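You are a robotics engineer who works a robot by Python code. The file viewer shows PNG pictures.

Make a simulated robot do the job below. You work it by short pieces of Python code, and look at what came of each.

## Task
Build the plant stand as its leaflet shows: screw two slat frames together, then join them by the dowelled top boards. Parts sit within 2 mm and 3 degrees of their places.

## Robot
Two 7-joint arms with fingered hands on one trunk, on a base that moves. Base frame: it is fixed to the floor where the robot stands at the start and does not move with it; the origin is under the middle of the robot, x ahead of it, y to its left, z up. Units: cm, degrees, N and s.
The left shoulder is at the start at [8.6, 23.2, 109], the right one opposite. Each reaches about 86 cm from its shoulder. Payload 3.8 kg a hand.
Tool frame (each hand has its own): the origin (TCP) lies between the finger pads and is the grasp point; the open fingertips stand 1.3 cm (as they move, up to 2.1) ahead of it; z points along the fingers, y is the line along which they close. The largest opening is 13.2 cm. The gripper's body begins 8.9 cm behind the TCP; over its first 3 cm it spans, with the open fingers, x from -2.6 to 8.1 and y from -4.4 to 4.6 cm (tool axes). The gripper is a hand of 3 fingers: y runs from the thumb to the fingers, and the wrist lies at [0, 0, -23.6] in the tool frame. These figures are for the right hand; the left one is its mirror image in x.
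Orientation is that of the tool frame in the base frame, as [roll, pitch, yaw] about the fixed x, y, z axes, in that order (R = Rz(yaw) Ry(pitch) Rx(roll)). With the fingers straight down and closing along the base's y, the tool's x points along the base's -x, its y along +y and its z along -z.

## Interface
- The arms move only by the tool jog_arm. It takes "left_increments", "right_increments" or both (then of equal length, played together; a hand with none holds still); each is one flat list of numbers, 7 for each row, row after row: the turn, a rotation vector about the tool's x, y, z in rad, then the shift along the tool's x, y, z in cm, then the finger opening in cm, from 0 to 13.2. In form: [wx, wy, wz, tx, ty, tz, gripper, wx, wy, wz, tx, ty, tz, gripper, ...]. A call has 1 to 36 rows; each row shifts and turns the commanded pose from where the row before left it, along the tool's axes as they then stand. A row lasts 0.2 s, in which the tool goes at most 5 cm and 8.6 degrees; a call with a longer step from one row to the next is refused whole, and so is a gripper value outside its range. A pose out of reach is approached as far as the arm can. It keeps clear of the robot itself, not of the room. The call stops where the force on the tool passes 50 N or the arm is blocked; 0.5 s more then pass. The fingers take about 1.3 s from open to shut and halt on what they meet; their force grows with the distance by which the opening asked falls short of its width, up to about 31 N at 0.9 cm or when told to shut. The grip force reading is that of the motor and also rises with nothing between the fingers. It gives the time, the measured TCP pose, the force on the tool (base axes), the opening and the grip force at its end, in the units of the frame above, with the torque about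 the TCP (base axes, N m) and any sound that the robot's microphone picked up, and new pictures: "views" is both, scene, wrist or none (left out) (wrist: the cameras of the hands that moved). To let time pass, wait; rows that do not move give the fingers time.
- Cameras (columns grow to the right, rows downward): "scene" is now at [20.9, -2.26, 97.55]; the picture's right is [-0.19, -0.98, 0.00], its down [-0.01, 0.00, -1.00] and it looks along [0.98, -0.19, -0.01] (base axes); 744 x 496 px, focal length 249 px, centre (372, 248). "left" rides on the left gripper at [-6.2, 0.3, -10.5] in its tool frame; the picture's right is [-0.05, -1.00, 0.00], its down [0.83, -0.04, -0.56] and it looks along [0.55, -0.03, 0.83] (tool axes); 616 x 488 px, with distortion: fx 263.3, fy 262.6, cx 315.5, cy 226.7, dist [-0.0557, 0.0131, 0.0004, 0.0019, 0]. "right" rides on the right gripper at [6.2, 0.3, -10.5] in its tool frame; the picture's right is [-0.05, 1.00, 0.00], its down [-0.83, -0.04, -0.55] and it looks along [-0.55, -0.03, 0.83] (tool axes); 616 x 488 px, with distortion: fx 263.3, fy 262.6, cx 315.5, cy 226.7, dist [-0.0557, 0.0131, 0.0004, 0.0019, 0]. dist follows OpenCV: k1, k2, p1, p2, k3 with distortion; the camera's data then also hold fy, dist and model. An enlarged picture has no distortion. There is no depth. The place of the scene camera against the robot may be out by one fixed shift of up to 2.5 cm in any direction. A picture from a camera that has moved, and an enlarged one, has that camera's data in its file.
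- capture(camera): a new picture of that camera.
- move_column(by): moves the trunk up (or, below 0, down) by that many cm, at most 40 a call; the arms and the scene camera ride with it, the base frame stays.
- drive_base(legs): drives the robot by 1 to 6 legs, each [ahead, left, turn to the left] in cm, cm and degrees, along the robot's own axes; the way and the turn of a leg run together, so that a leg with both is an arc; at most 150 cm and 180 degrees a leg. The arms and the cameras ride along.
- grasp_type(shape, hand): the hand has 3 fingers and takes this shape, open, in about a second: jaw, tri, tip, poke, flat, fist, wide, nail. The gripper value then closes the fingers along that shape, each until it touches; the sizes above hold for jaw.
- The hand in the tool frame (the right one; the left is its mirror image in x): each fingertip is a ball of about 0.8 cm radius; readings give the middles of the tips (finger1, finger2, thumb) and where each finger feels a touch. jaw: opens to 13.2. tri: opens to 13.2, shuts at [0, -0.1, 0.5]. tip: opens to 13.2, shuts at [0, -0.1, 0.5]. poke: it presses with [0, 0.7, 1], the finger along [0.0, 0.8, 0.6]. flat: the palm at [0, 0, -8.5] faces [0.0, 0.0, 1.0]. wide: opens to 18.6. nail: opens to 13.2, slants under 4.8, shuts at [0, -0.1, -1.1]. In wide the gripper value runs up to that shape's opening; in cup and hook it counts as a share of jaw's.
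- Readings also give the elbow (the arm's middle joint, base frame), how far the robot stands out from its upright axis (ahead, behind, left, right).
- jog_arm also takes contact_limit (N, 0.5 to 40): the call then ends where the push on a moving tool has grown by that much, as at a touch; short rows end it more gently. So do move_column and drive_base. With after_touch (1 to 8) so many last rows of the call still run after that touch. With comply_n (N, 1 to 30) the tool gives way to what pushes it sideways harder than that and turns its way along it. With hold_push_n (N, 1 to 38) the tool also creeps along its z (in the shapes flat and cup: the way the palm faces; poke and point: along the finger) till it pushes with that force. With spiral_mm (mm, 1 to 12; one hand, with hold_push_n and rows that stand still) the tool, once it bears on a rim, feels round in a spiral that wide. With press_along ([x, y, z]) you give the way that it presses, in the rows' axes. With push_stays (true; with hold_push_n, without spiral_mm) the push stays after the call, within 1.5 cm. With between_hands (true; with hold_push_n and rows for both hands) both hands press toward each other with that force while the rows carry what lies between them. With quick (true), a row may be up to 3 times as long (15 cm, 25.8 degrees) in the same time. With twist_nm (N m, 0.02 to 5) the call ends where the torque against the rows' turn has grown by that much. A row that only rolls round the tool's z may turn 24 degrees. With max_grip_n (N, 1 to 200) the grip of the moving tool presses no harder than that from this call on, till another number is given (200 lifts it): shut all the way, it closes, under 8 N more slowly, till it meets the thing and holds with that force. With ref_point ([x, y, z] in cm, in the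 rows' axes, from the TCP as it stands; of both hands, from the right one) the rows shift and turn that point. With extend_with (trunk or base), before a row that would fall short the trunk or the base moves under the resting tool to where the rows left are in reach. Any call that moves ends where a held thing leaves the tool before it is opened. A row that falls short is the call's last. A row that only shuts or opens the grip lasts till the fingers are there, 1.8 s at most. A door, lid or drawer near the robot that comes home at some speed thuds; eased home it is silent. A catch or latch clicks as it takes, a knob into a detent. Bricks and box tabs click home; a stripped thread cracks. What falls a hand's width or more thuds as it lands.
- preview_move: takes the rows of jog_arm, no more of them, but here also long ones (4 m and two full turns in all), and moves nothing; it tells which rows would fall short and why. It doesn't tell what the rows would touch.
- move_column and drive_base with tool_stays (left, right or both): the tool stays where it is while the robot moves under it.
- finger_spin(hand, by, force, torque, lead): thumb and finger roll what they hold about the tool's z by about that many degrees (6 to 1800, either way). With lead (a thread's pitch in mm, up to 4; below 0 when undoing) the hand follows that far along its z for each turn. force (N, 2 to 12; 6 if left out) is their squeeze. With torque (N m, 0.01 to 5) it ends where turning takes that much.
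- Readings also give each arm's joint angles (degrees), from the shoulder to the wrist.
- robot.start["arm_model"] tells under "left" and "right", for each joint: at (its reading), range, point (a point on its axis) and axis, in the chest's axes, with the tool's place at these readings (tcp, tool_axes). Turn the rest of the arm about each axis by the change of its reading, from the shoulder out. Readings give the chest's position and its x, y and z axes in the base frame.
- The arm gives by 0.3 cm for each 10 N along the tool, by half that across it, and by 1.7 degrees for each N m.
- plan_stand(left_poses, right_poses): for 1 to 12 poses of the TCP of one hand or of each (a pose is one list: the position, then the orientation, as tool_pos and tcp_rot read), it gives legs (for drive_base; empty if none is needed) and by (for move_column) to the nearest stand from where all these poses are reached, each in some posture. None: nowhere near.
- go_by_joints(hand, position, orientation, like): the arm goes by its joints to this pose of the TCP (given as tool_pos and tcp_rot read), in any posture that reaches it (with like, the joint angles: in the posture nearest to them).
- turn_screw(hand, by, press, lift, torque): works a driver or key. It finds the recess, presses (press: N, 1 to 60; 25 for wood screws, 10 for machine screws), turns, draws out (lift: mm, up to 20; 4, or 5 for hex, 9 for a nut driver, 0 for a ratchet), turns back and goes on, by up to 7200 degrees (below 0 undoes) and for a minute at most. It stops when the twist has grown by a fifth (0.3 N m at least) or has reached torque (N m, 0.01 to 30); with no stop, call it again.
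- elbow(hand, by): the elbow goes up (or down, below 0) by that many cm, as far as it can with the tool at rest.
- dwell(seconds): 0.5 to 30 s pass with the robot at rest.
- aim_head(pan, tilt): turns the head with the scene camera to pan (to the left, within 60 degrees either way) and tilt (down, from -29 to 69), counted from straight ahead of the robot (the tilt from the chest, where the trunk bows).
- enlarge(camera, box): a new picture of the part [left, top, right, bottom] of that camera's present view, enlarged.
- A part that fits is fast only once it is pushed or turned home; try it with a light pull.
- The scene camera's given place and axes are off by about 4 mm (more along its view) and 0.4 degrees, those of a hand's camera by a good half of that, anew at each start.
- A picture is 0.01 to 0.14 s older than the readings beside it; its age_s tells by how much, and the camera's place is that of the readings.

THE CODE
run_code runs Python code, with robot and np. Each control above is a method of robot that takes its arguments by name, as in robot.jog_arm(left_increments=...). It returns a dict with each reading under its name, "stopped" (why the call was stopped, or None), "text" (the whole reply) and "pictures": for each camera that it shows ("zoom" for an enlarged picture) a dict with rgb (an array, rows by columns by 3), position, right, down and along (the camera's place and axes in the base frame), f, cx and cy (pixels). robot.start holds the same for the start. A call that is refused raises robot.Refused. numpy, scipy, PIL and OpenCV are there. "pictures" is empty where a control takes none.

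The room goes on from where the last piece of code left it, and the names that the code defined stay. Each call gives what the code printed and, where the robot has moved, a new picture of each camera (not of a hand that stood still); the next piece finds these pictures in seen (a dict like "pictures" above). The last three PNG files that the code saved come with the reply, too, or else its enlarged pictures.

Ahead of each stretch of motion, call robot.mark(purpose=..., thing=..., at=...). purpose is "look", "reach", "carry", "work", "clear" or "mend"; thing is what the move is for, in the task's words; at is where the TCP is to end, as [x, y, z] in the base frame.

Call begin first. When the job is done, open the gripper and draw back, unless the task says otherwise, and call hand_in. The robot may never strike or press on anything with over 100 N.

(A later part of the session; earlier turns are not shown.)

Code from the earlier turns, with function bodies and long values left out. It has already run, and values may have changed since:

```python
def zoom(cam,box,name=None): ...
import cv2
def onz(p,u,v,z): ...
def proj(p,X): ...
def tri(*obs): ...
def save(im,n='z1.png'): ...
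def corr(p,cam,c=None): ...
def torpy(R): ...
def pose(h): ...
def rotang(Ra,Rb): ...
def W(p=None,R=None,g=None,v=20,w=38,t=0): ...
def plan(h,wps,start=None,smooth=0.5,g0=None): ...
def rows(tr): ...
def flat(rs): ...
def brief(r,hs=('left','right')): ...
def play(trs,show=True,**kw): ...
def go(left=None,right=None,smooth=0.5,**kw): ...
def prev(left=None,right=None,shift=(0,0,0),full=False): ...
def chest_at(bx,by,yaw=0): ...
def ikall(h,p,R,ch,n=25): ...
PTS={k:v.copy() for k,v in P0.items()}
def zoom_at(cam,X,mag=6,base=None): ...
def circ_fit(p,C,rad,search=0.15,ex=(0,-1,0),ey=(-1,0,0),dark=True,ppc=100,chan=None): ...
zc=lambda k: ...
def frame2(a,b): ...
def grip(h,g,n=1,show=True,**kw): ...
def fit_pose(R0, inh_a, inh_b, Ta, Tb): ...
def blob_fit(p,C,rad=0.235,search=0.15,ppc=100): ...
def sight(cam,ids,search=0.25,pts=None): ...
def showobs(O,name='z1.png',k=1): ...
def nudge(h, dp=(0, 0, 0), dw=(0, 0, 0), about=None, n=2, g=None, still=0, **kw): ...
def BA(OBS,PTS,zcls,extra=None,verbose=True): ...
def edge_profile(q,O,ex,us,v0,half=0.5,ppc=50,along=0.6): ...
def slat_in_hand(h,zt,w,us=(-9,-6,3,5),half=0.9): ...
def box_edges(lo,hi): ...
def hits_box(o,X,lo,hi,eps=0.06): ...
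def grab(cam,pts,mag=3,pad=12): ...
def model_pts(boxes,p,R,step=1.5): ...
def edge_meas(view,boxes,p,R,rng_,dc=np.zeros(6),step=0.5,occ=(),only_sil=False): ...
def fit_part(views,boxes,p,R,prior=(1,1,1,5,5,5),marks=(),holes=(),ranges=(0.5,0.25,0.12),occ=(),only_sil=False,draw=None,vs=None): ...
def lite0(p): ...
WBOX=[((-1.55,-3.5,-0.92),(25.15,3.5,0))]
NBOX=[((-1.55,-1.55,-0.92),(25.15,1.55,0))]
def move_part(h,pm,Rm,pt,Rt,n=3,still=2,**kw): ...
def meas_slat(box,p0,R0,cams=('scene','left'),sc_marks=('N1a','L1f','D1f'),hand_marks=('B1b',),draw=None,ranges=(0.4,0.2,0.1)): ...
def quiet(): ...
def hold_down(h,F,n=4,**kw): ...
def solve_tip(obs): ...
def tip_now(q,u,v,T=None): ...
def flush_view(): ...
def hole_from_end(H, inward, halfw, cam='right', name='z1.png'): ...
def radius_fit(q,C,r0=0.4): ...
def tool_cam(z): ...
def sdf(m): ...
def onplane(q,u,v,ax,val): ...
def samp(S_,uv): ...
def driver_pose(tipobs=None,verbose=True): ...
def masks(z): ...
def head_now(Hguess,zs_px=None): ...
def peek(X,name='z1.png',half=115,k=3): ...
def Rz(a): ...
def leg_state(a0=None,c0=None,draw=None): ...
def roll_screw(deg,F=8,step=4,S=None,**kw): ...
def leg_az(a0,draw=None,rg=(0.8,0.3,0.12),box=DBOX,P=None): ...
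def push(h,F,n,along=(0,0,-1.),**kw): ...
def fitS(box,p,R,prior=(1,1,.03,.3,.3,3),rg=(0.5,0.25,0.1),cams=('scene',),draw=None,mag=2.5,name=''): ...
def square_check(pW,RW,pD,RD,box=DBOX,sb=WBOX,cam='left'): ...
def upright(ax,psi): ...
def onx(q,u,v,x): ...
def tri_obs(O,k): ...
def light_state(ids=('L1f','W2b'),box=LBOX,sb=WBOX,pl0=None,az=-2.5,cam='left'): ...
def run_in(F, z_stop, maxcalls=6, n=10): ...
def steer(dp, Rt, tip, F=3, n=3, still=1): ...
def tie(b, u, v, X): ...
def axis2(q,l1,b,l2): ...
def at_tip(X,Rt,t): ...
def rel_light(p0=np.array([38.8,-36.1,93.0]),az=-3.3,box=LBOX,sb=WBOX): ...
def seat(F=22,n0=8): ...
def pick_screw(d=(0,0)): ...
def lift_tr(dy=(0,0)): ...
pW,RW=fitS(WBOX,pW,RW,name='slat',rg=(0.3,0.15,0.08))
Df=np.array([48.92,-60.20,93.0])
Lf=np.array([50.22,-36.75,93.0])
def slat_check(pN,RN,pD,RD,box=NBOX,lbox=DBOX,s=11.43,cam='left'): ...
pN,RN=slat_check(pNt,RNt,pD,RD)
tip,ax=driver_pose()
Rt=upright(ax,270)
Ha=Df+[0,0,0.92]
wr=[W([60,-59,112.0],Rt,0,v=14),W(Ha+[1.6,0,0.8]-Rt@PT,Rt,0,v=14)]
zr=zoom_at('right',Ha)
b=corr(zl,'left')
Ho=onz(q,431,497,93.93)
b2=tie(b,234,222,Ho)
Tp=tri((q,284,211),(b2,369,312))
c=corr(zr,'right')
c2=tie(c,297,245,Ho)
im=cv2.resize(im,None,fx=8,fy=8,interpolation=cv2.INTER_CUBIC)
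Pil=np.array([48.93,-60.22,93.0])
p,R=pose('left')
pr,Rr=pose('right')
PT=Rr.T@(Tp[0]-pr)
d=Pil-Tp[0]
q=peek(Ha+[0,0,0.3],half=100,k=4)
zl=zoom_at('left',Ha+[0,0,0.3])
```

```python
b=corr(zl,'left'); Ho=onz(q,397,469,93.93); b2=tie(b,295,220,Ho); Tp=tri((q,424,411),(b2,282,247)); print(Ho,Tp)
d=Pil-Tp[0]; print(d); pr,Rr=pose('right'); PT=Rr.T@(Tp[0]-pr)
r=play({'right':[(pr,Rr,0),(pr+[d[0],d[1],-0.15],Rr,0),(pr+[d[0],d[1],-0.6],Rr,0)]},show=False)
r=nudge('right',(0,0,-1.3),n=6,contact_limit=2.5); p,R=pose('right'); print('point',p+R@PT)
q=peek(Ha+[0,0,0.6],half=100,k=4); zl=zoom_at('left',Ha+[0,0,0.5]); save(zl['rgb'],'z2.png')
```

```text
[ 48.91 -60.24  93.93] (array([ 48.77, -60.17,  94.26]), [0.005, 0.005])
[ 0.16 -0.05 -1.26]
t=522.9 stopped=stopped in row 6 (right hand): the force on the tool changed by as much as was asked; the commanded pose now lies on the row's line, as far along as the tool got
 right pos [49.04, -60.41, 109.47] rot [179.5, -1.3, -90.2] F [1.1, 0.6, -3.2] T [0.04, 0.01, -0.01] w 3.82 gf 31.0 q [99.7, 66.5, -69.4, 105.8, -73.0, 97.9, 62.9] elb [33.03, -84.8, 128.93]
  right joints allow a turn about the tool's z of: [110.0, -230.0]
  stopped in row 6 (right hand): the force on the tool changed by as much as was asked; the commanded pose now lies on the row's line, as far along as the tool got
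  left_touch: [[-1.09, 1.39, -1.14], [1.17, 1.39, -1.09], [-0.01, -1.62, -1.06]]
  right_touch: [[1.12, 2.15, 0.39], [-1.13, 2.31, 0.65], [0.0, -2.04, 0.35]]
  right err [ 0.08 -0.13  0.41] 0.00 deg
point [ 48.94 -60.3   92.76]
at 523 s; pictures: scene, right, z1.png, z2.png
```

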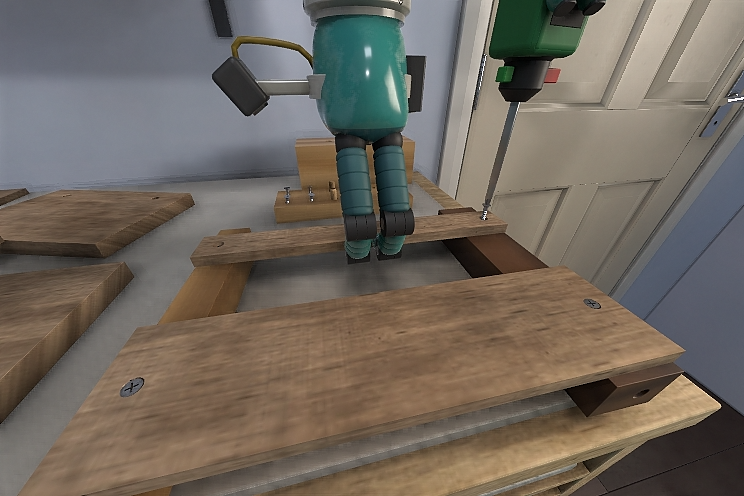

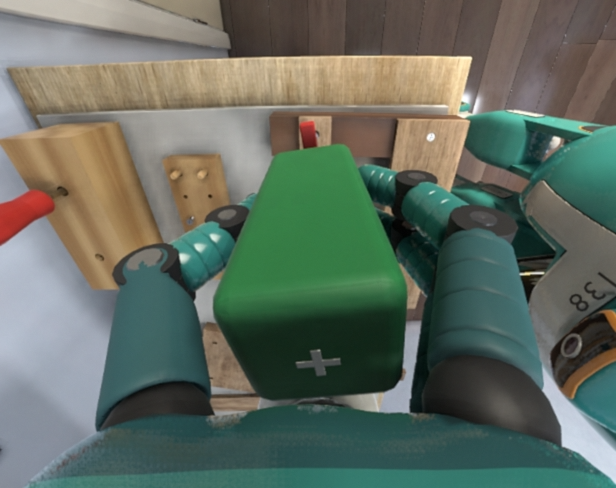

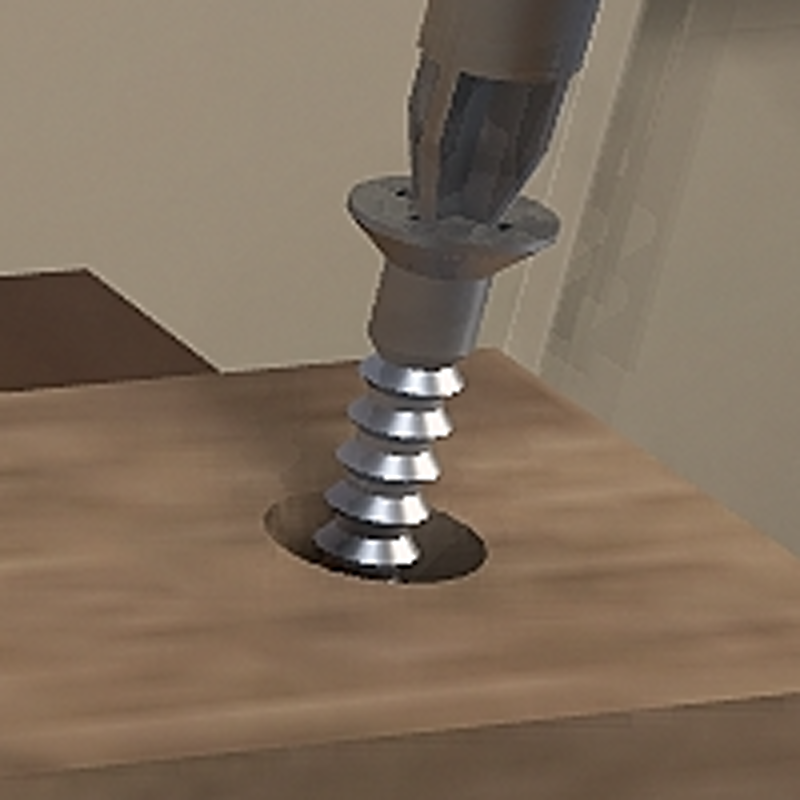

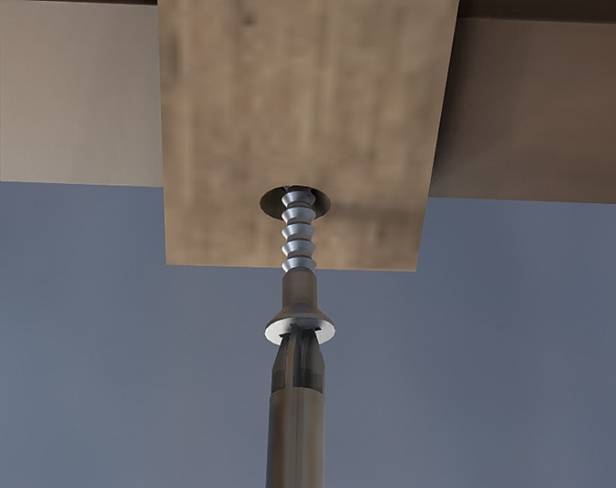

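```python
b=corr(zl,'left'); a=axis2(q,((453,213),(367,550)),b,((300,330),(299,197))); print('axis',a)
if np.hypot(a[0],a[1])>0.025:
    r=nudge('right',(-a[0]*2.4,-a[1]*2.4,0),n=1,show=False)
def start_screw():
    for Fz,n in((6,3),(9,5),(12,5)):
        r=push('right',Fz,n); print(r['time_s'],r['right_tool_pos'],r['right_force'],r['right_wrist_torque'],'L',r['left_force'])
    return r
r=start_screw()
q=peek(Ha+[0,0,0.6],half=100,k=4); zl=zoom_at('left',Ha+[0,0,0.5]); save(zl['rgb'],'z2.png')
```

```text
axis [ 0.04 -0.02  1.  ]
524.9 [49.11, -60.29, 109.35] [0.0, -0.1, 4.0] [-0.02, -0.04, 0.05] L [0.8, 0.6, 0.5]
526.2 [49.08, -60.29, 109.34] [0.8, 0.1, 1.2] [0.0, -0.01, 0.0] L [0.4, 0.4, 1.8]
527.8 [49.0, -60.41, 109.45] [-0.4, -0.3, 8.6] [-0.04, -0.07, -0.03] L [0.3, -0.3, 0.1]
at 529 s; pictures: scene, z1.png, z2.png
```

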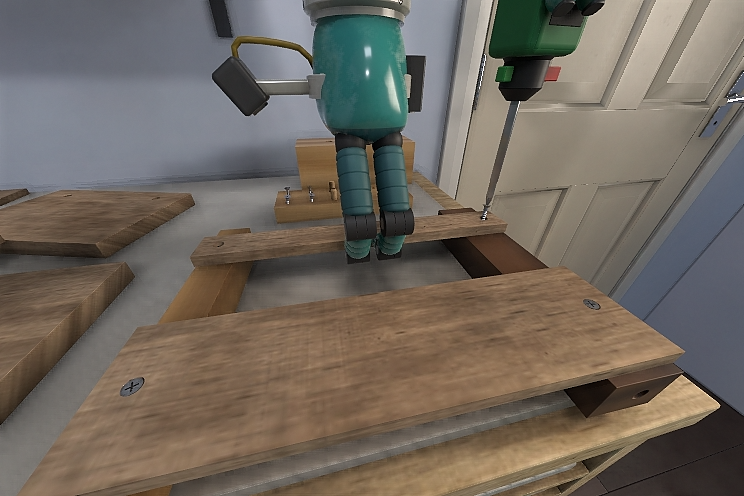

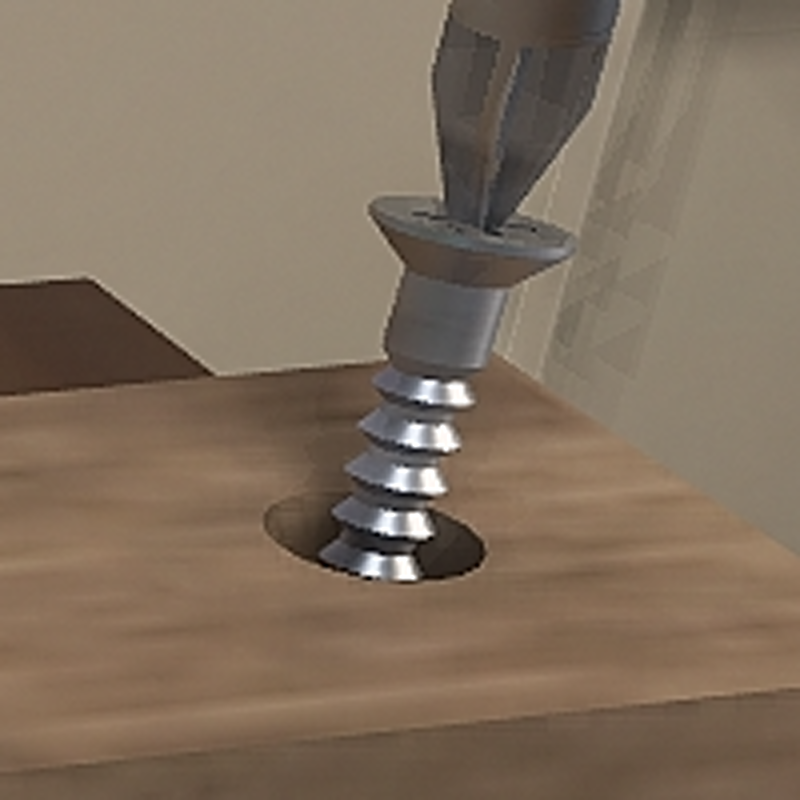

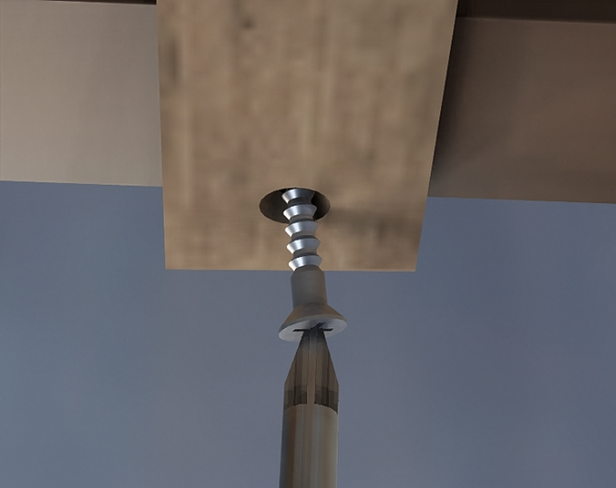

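```python
robot.mark(purpose='mend',thing='screw',at=[48.9,-60.3,109.5])
b=corr(zl,'left'); a=axis2(q,((472,229),(370,565)),b,((313,329),(298,197))); print('axis',a)
r=steer((-0.12,0.06),pose('right')[1],tip,F=1.0,n=3,still=2); brief(r,('right',))
q=peek(Ha+[0,0,0.6],half=100,k=4); zl=zoom_at('left',Ha+[0,0,0.5]); save(zl['rgb'],'z2.png')
```

```text
axis [ 0.15 -0.17  0.97]
t=530.1 stopped=None
 right pos [48.95, -60.28, 109.64] rot [179.6, -1.3, -90.1] F [0.1, -0.3, -2.0] T [0.02, -0.01, -0.01] w 3.76 gf 30.5 q [99.8, 66.7, -69.1, 106.3, -72.8, 98.0, 63.4] elb [33.32, -85.01, 129.01]
  right joints allow a turn about the tool's z of: [110.0, -230.0]
  left_touch: [[-1.16, 1.44, -1.08], [1.17, 1.39, -1.15], [-0.07, -1.71, -0.97]]
  right_touch: [[1.13, 2.11, 0.48], [-1.21, 2.27, 0.61], [-0.02, -1.91, 0.33]]
at 530 s; pictures: scene, z1.png, z2.png
```

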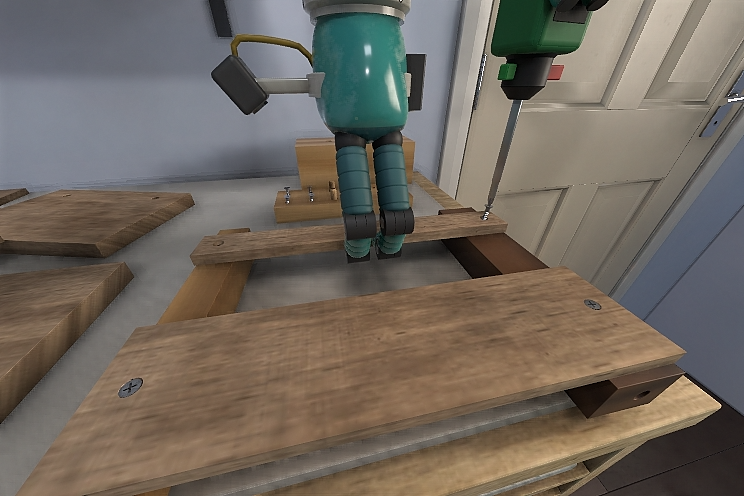

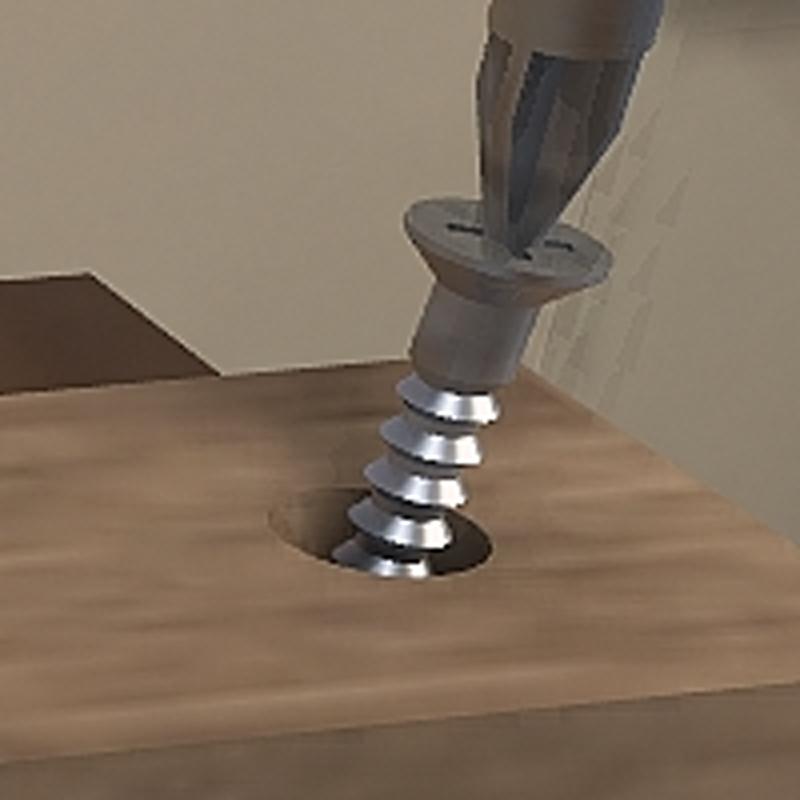

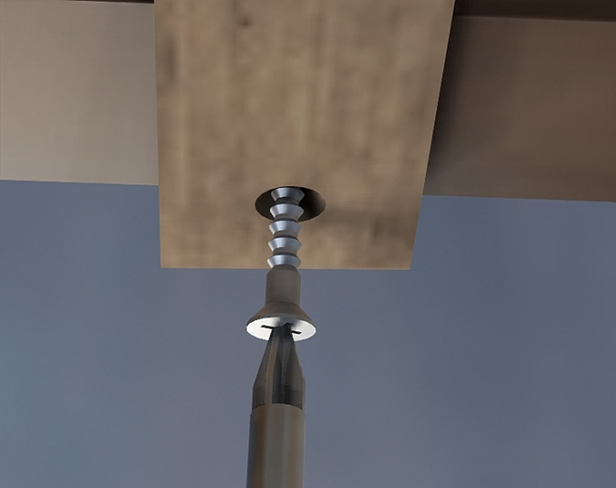

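```python
def lean(q,hq,sq,zl,hl,sl,cam='left'):
    b=corr(zl,cam); a=axis2(q,(hq,sq),b,(hl,sl)); print('axis',a.round(3)); return a
a=lean(q,(508,241),(382,565),zl,(281,328),(287,197))
tip,ax=driver_pose(); p,R=pose('right'); print(R@ax)
r=nudge('right',(-a[0]*2.4,-a[1]*2.4,-0.03),n=3)
q=peek(Ha+[0,0,0.6],half=100,k=4); zl=zoom_at('left',Ha+[0,0,0.5]); save(zl['rgb'],'z2.png')
```

```text
axis [-0.02 -0.11  0.99]
driver shift [ 0.22  0.19 -1.17  0.07 -0.85 -4.45] tip [-0.22 -0.14 14.48] axis deg [-0.68 -0.87] rms 2.47
[ 0.01 -0.01 -1.  ]
t=530.9 stopped=None
 right pos [48.89, -59.99, 109.52] rot [179.6, -1.4, -90.1] F [0.4, 0.4, -1.7] T [-0.04, -0.01, 0.01] w 3.76 gf 30.8 q [99.9, 66.2, -69.2, 106.1, -72.9, 98.0, 63.6] elb [33.19, -84.67, 128.96]
  right joints allow a turn about the tool's z of: [110.0, -240.0]
  left_touch: [[-1.13, 1.45, -1.09], [1.21, 1.34, -1.12], [-0.02, -1.7, -0.97]]
  right_touch: [[1.12, 2.1, 0.47], [-1.16, 2.24, 0.57], [0.04, -2.01, 0.29]]
  right err [-0.11  0.03 -0.09] 0.10 deg
at 531 s; pictures: scene, z1.png, z2.png
```

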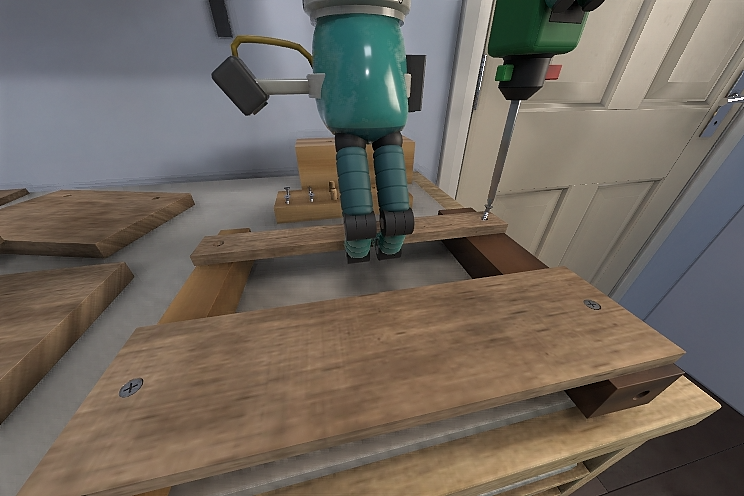

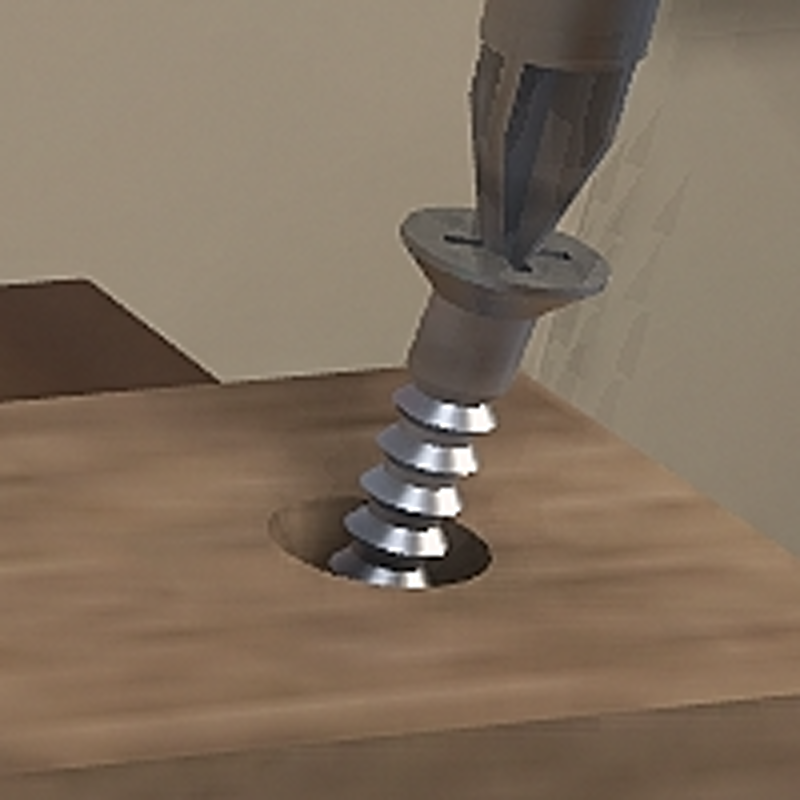

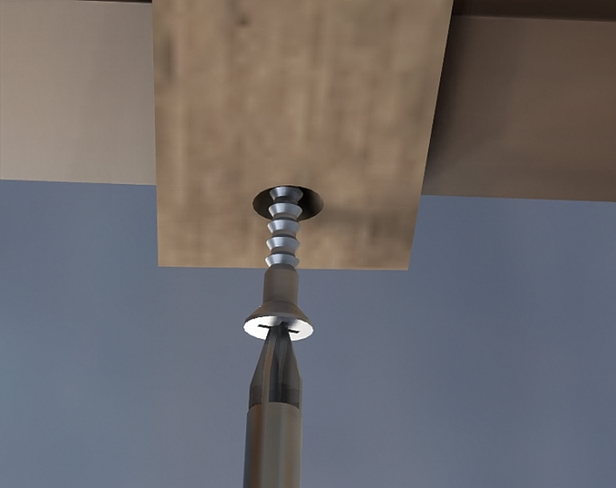

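```python
r=nudge('right',(0.03,0.03,0.09),n=1,still=1)
q=peek(Ha+[0,0,0.6],half=100,k=4); zl=zoom_at('left',Ha+[0,0,0.5]); save(zl['rgb'],'z2.png'); tip,ax=driver_pose()
```

```text
t=531.5 stopped=None
 right pos [48.72, -59.9, 109.67] rot [179.5, -1.4, -90.1] F [0.1, -0.3, -1.9] T [-0.06, 0.01, -0.01] w 3.76 gf 30.9 q [100.0, 66.0, -69.2, 106.1, -72.8, 98.1, 63.8] elb [33.29, -84.54, 128.75]
  right joints allow a turn about the tool's z of: [110.0, -240.0]
  left_touch: [[-1.13, 1.42, -1.17], [1.17, 1.41, -1.11], [0.01, -1.74, -1.0]]
  right_touch: [[1.1, 2.13, 0.52], [-1.18, 2.37, 0.64], [-0.03, -1.98, 0.34]]
  right err [-0.2   0.06  0.06] 0.10 deg
driver shift [ 0.04  0.14 -0.15  0.45 -1.69 -3.59] tip [-0.62 -0.28 15.49] axis deg [-1.51 -1.23] rms 5.71
at 532 s; pictures: scene, z1.png, z2.png
```

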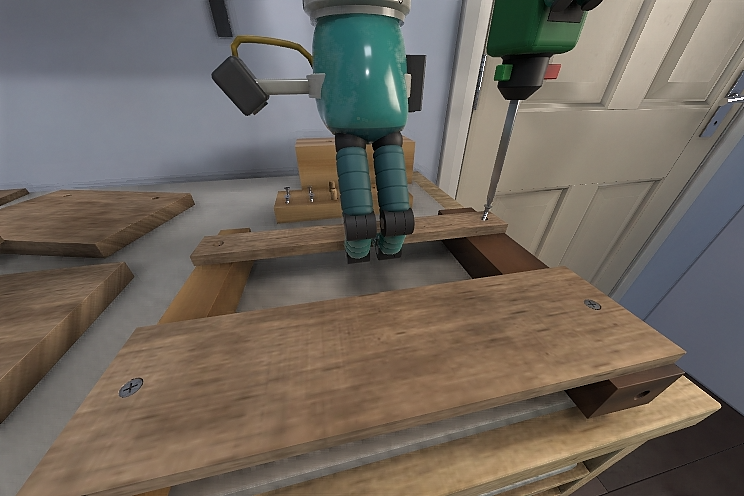

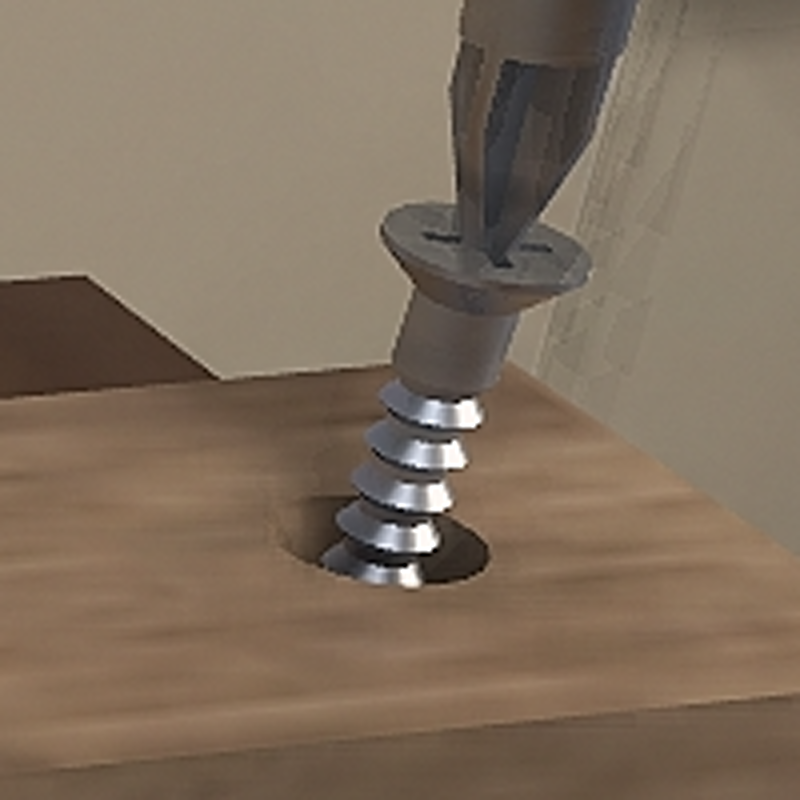

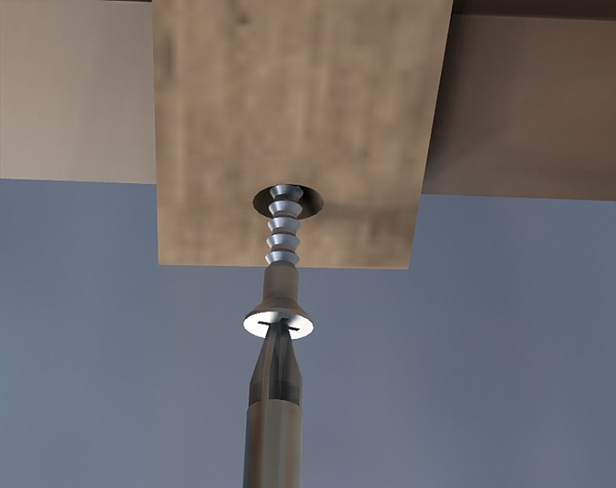

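```python
a=lean(q,(486,245),(371,565),zl,(279,325),(286,196))
r=nudge('right',(-a[0]*2.4,-a[1]*2.4,0.0),n=2,still=1)
q=peek(Ha+[0,0,0.6],half=100,k=4); zl=zoom_at('left',Ha+[0,0,0.5]); save(zl['rgb'],'z2.png')
```

```text
axis [-0.03 -0.07  1.  ]
t=532.3 stopped=None
 right pos [48.87, -59.82, 109.66] rot [179.5, -1.4, -90.1] F [-0.4, -1.1, -2.9] T [-0.02, -0.02, -0.01] w 3.74 gf 31.1 q [100.1, 65.7, -69.2, 105.9, -72.8, 98.1, 63.9] elb [33.57, -84.32, 128.83]
  right joints allow a turn about the tool's z of: [110.0, -240.0]
  left_touch: [[-1.09, 1.4, -1.08], [1.17, 1.36, -1.08], [0.06, -1.72, -1.02]]
  right_touch: [[0.99, 2.1, 0.45], [-1.16, 2.34, 0.61], [0.02, -2.06, 0.32]]
  right err [ 0.09 -0.09 -0.01] 0.00 deg
at 532 s; pictures: scene, z1.png, z2.png
```

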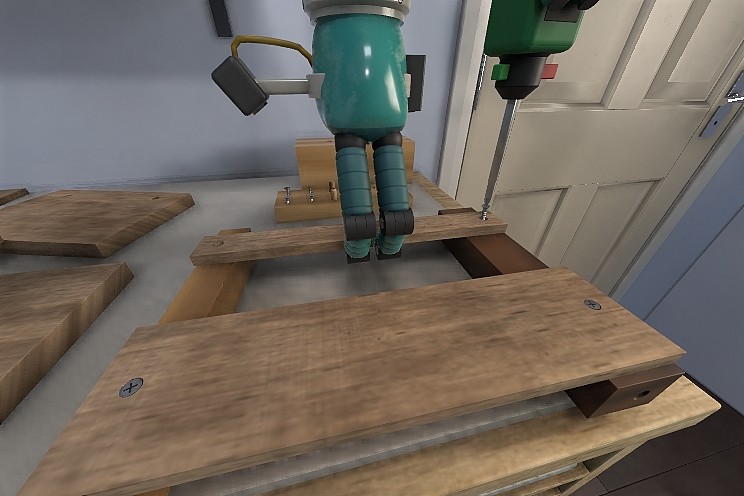

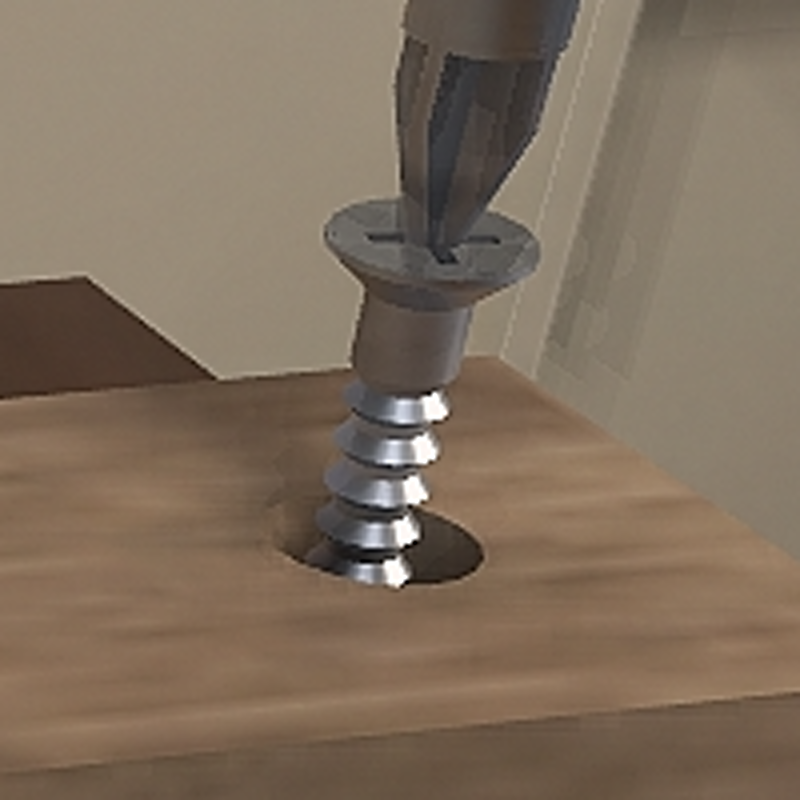

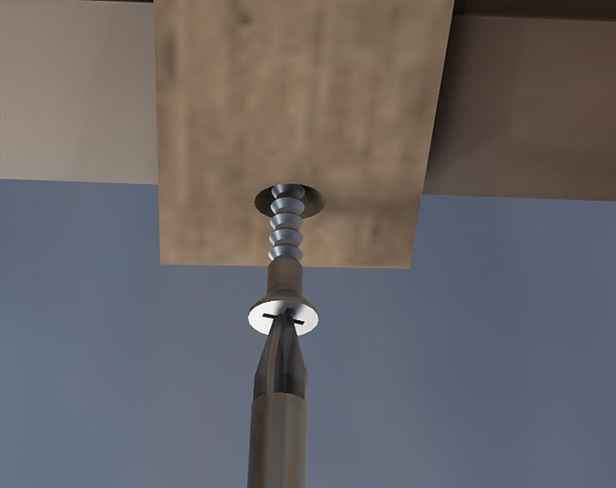

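```python
a=lean(q,(432,241),(358,563),zl,(283,318),(288,196))
b=corr(zl,'left'); Ho=onz(q,376,546,93.93); b2=tie(b,290,202,Ho); Hd=tri((q,432,241),(b2,283,318)); print(Ho,Hd,'point',Hd[0]-2.48*a)
tip,ax=driver_pose(); p,R=pose('right'); print(R@ax,'TCP-head',(p-Hd[0])/(p[2]-Hd[0][2]))
zs=zoom('scene',[440,0,600,110],'z1.png')
```

```text
axis [-0.01  0.05  1.  ]
[ 48.86 -60.21  93.93] (array([ 48.83, -60.06,  95.27]), [0.006, 0.006]) point [ 48.85 -60.17  92.79]
driver shift [ 0.05  0.12 -0.17  0.55 -1.67 -2.81] tip [-0.6  -0.34 15.46] axis deg [-1.48 -1.35] rms 5.46
[ 0.01  0.   -1.  ] TCP-head [0.   0.02 1.  ]
at 532 s; pictures: z1.png
```

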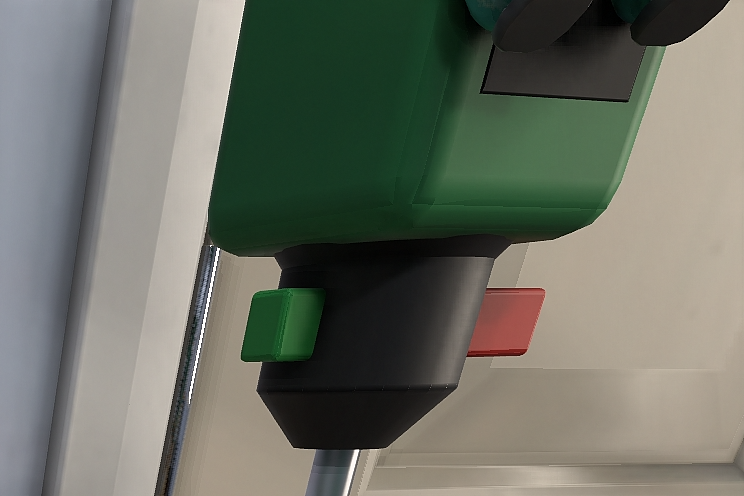

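```python
robot.mark(purpose='work',thing='screw',at=[48.9,-59.9,108.3])
r=push('right',6,3); print(r['time_s'],r['right_tool_pos'],r['right_force'],r['right_wrist_torque'],'L',r['left_force'])
q=peek(Ha+[0,0,0.6],half=100,k=4); zl=zoom_at('left',Ha+[0,0,0.5]); save(zl['rgb'],'z2.png')
```

```text
533.4 [48.88, -59.65, 109.34] [0.3, 0.2, 0.8] [-0.06, -0.03, 0.03] L [0.0, 0.2, 1.2]
at 534 s; pictures: scene, z1.png, z2.png
```

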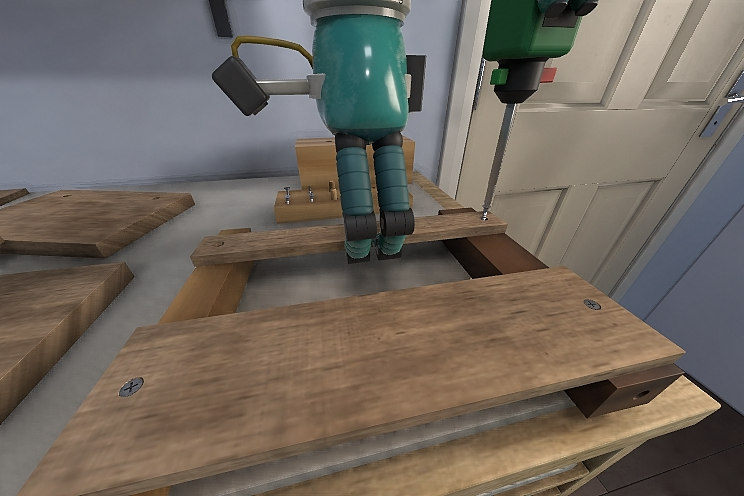

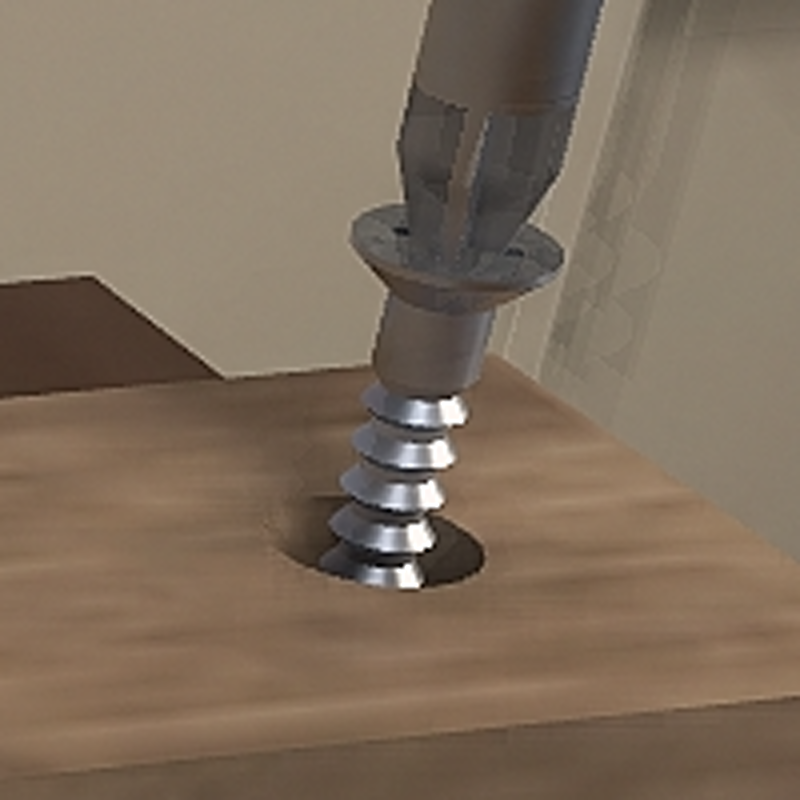

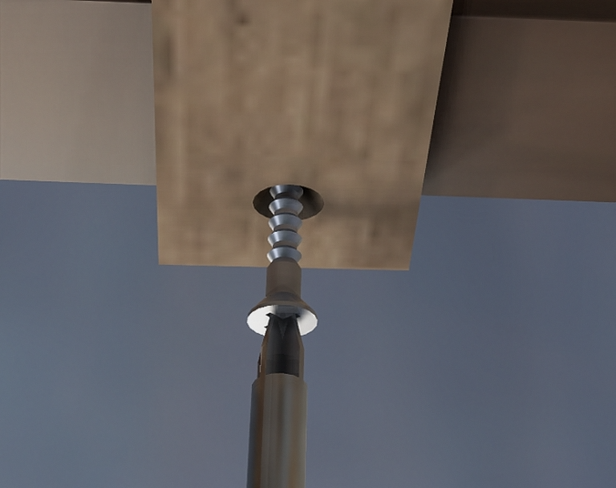

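```python
print(lean(q,(457,248),(372,565),zl,(282,320),(286,196)))
r=push('right',9,5); print(r['time_s'],r['right_tool_pos'],r['right_force'],r['right_wrist_torque'],'L',r['left_force'])
q=peek(Ha+[0,0,0.6],half=100,k=4); zl=zoom_at('left',Ha+[0,0,0.5]); save(zl['rgb'],'z2.png')
```

```text
axis [-0.  0.  1.]
[-0.  0.  1.]
536.2 [48.97, -59.69, 109.27] [0.0, 0.3, 6.4] [-0.04, 0.09, 0.06] L [0.2, 0.4, 2.0]
at 537 s; pictures: scene, z1.png, z2.png
```

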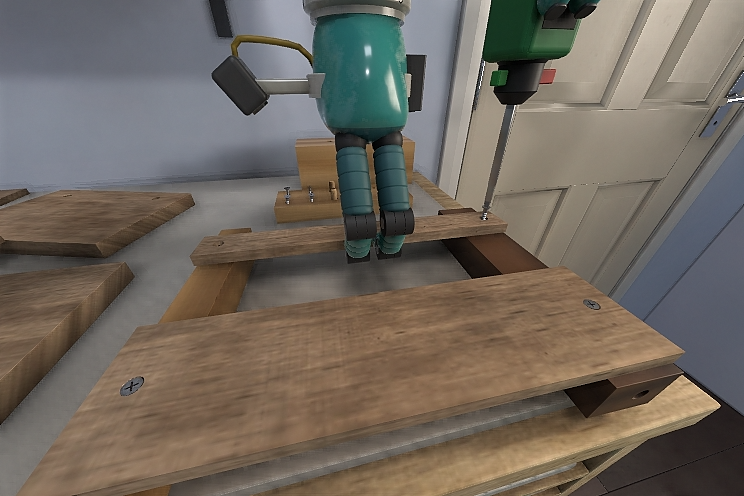

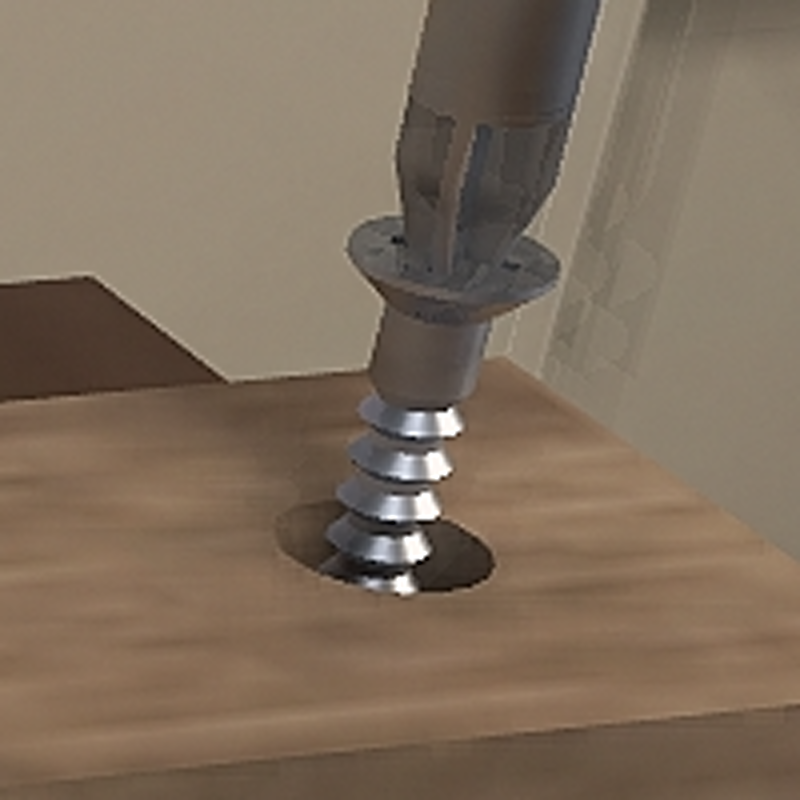

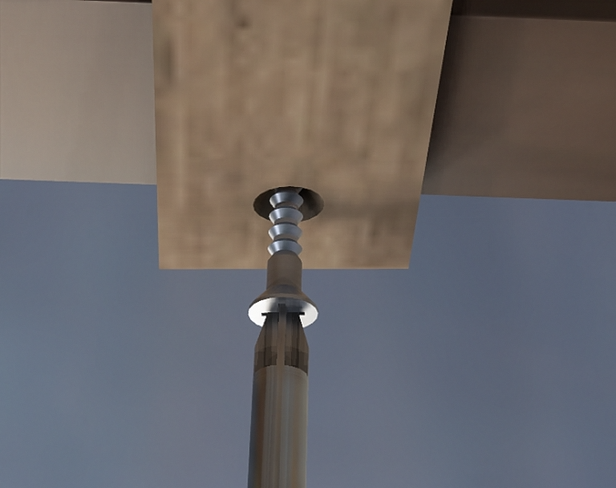

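```python
r=steer((0,-0.35),pose('right')[1],tip,F=13,n=5,still=0); print(r['right_tool_pos'],r['right_force'],r['right_wrist_torque'])
r=run_in(17,108.3,n=12)
q=peek(Ha+[0,0,0.3],half=100,k=4)
PTS['N1b']=Lf+[0,0,0.92]; O=sight('scene',['N1b'],0.3); print(O[0]['X'])
pW,RW=fitS(WBOX,pW,RW,name='wide',rg=(0.3,0.15,0.08))
```

```text
[48.93, -60.07, 109.19] [-0.2, 0.5, 10.1] [0.01, 0.09, 0.08]
543.8 [48.93, -59.95, 108.79] [-0.5, 0.2, 13.2] [-0.06, 0.04, 0.22] L [-0.1, 0.4, 1.2] [-0.01, 0.0, -0.02] None []
546.9 [48.98, -60.03, 108.42] [0.3, 0.0, 12.5] [-0.04, -0.03, 0.29] L [0.1, -0.1, 1.3] [0.01, -0.05, 0.0] None []
548.0 [48.9, -60.08, 108.32] [1.1, -0.1, 12.8] [-0.01, -0.02, 0.25] L [-0.1, 0.5, 2.4] [0.02, -0.04, -0.01] None []
[ 50.33 -36.66  93.92]
fit n [176] mad [0.003] sd [0.02 0.03 0.02 0.08 0.11 0.06] view corr [[0.0, -0.0, -0.0, 0.0, 0.0, -0.0]]
wide [ 37.41 -59.32  93.94] [-0.    0.03 86.33]
at 550 s; pictures: scene, right, z1.png
```

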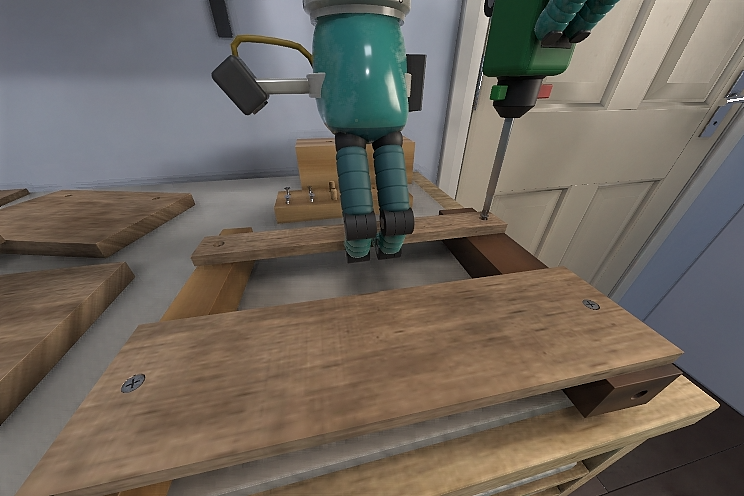

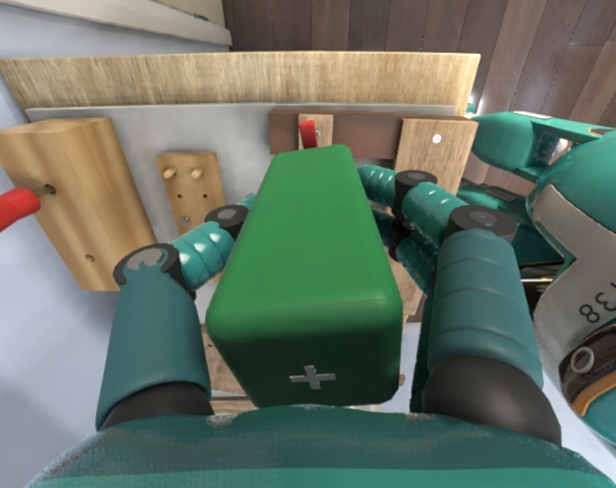

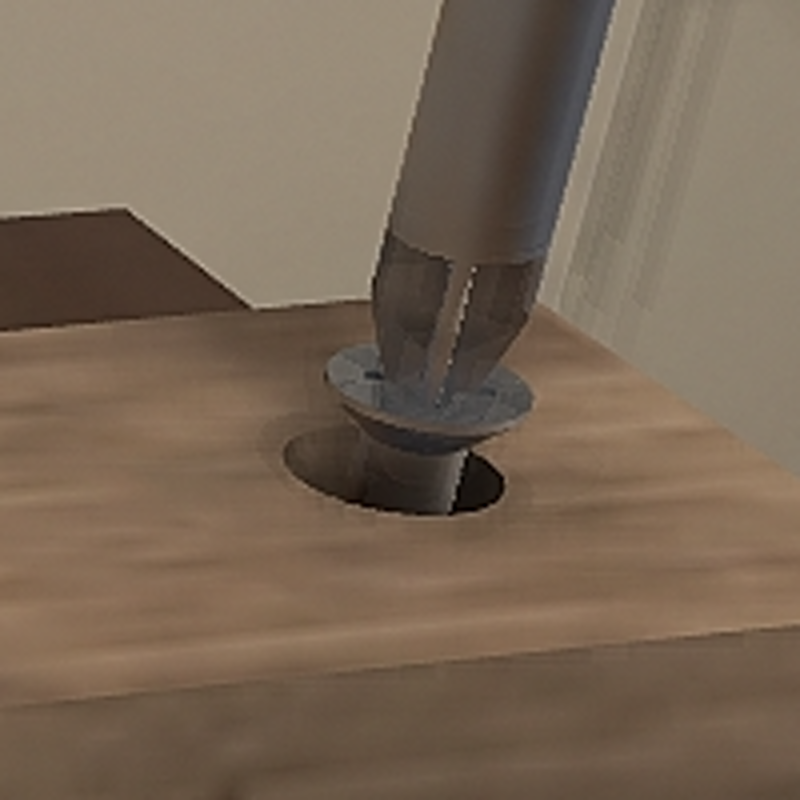

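```python
def par_check(cam='left'):
    V=grab(cam,np.vstack([model_pts(WBOX,pW,RW),model_pts(NBOX,pN,RN)]),2.5)
    a=fit_part([V],NBOX,pN,RN,prior=(1,1,.02,.1,.05,3),ranges=(0.4,0.2,0.1),vs=[1e-4]*6); b=fit_part([V],WBOX,pW,RW,prior=(1,.05,.02,.1,.05,3),ranges=(0.4,0.2,0.1),vs=[1e-4]*6,draw='z2.png')
    print('narrow %.2f wide %.2f'%(torpy(a[1])[2],torpy(b[1])[2]),'gap',(a[0]-b[0])@(-b[1][:,1]),(a[0]+a[1]@[23.55,0,0]-b[0])@(-b[1][:,1]))
    return a,b
pN=np.array([48.88,-60.2,93.92]); RN=Rz(86.5)
a,b=par_check()
pN,RN=fitS(NBOX,pN,RN,name='narrow',prior=(1,1,.01,.05,.05,3),rg=(0.3,0.15,0.08))
```

```text
fit n [77] mad [0.004] sd [0.01 0.05 0.02 0.08 0.05 0.04] view corr [[0.0, -0.0, 0.0, 0.0, 0.0, 0.0]]
fit n [50] mad [0.009] sd [0.02 0.04 0.02 0.09 0.05 0.1 ] view corr [[0.0, 0.0, -0.0, -0.0, -0.0, -0.0]]
narrow 86.54 wide 86.55 gap 11.448089132925691 11.450621615415304
fit n [140] mad [0.015] sd [0.03 0.03 0.01 0.05 0.05 0.1 ] view corr [[0.0, 0.0, 0.0, 0.0, -0.0, 0.0]]
narrow [ 48.95 -60.21  93.92] [ 0.05  0.01 86.5 ]
at 550 s; pictures: z2.png
```

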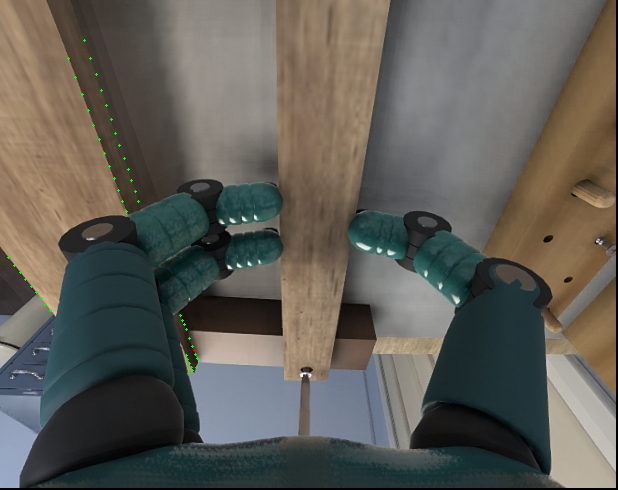

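```python
for Fz,n in((24,9),(27,4),(27,4)):
    r=push('right',Fz,n); print(r['time_s'],r['right_tool_pos'],r['right_force'],r['right_wrist_torque'],'L',r['left_force'],r['right_grip_width'],r['right_touch'],[l for l in r['text'].split('\n') if 'heard' in l])
q=peek(Ha+[0,0,0.1],half=100,k=4)
```

```text
551.8 [49.05, -59.94, 107.83] [0.1, 0.6, 19.2] [-0.05, 0.04, 0.3] L [0.8, -0.3, 1.0] 3.87 [[1.1, 2.22, 0.54], [-1.23, 2.42, 0.59], [0.14, -2.05, 0.19]] []
552.8 [48.99, -59.82, 107.7] [0.1, -0.3, 21.7] [-0.05, 0.01, 0.59] L [0.3, -1.9, 2.8] 3.9 [[1.1, 2.11, 0.41], [-1.22, 2.44, 0.57], [0.14, -1.97, 0.19]] []
553.8 [48.92, -59.99, 107.62] [0.4, 0.8, 23.4] [-0.08, -0.03, 0.63] L [0.8, -0.1, 1.5] 3.89 [[1.14, 2.12, 0.44], [-1.21, 2.5, 0.55], [0.07, -1.98, 0.24]] []
at 554 s; pictures: scene, right, z1.png
```

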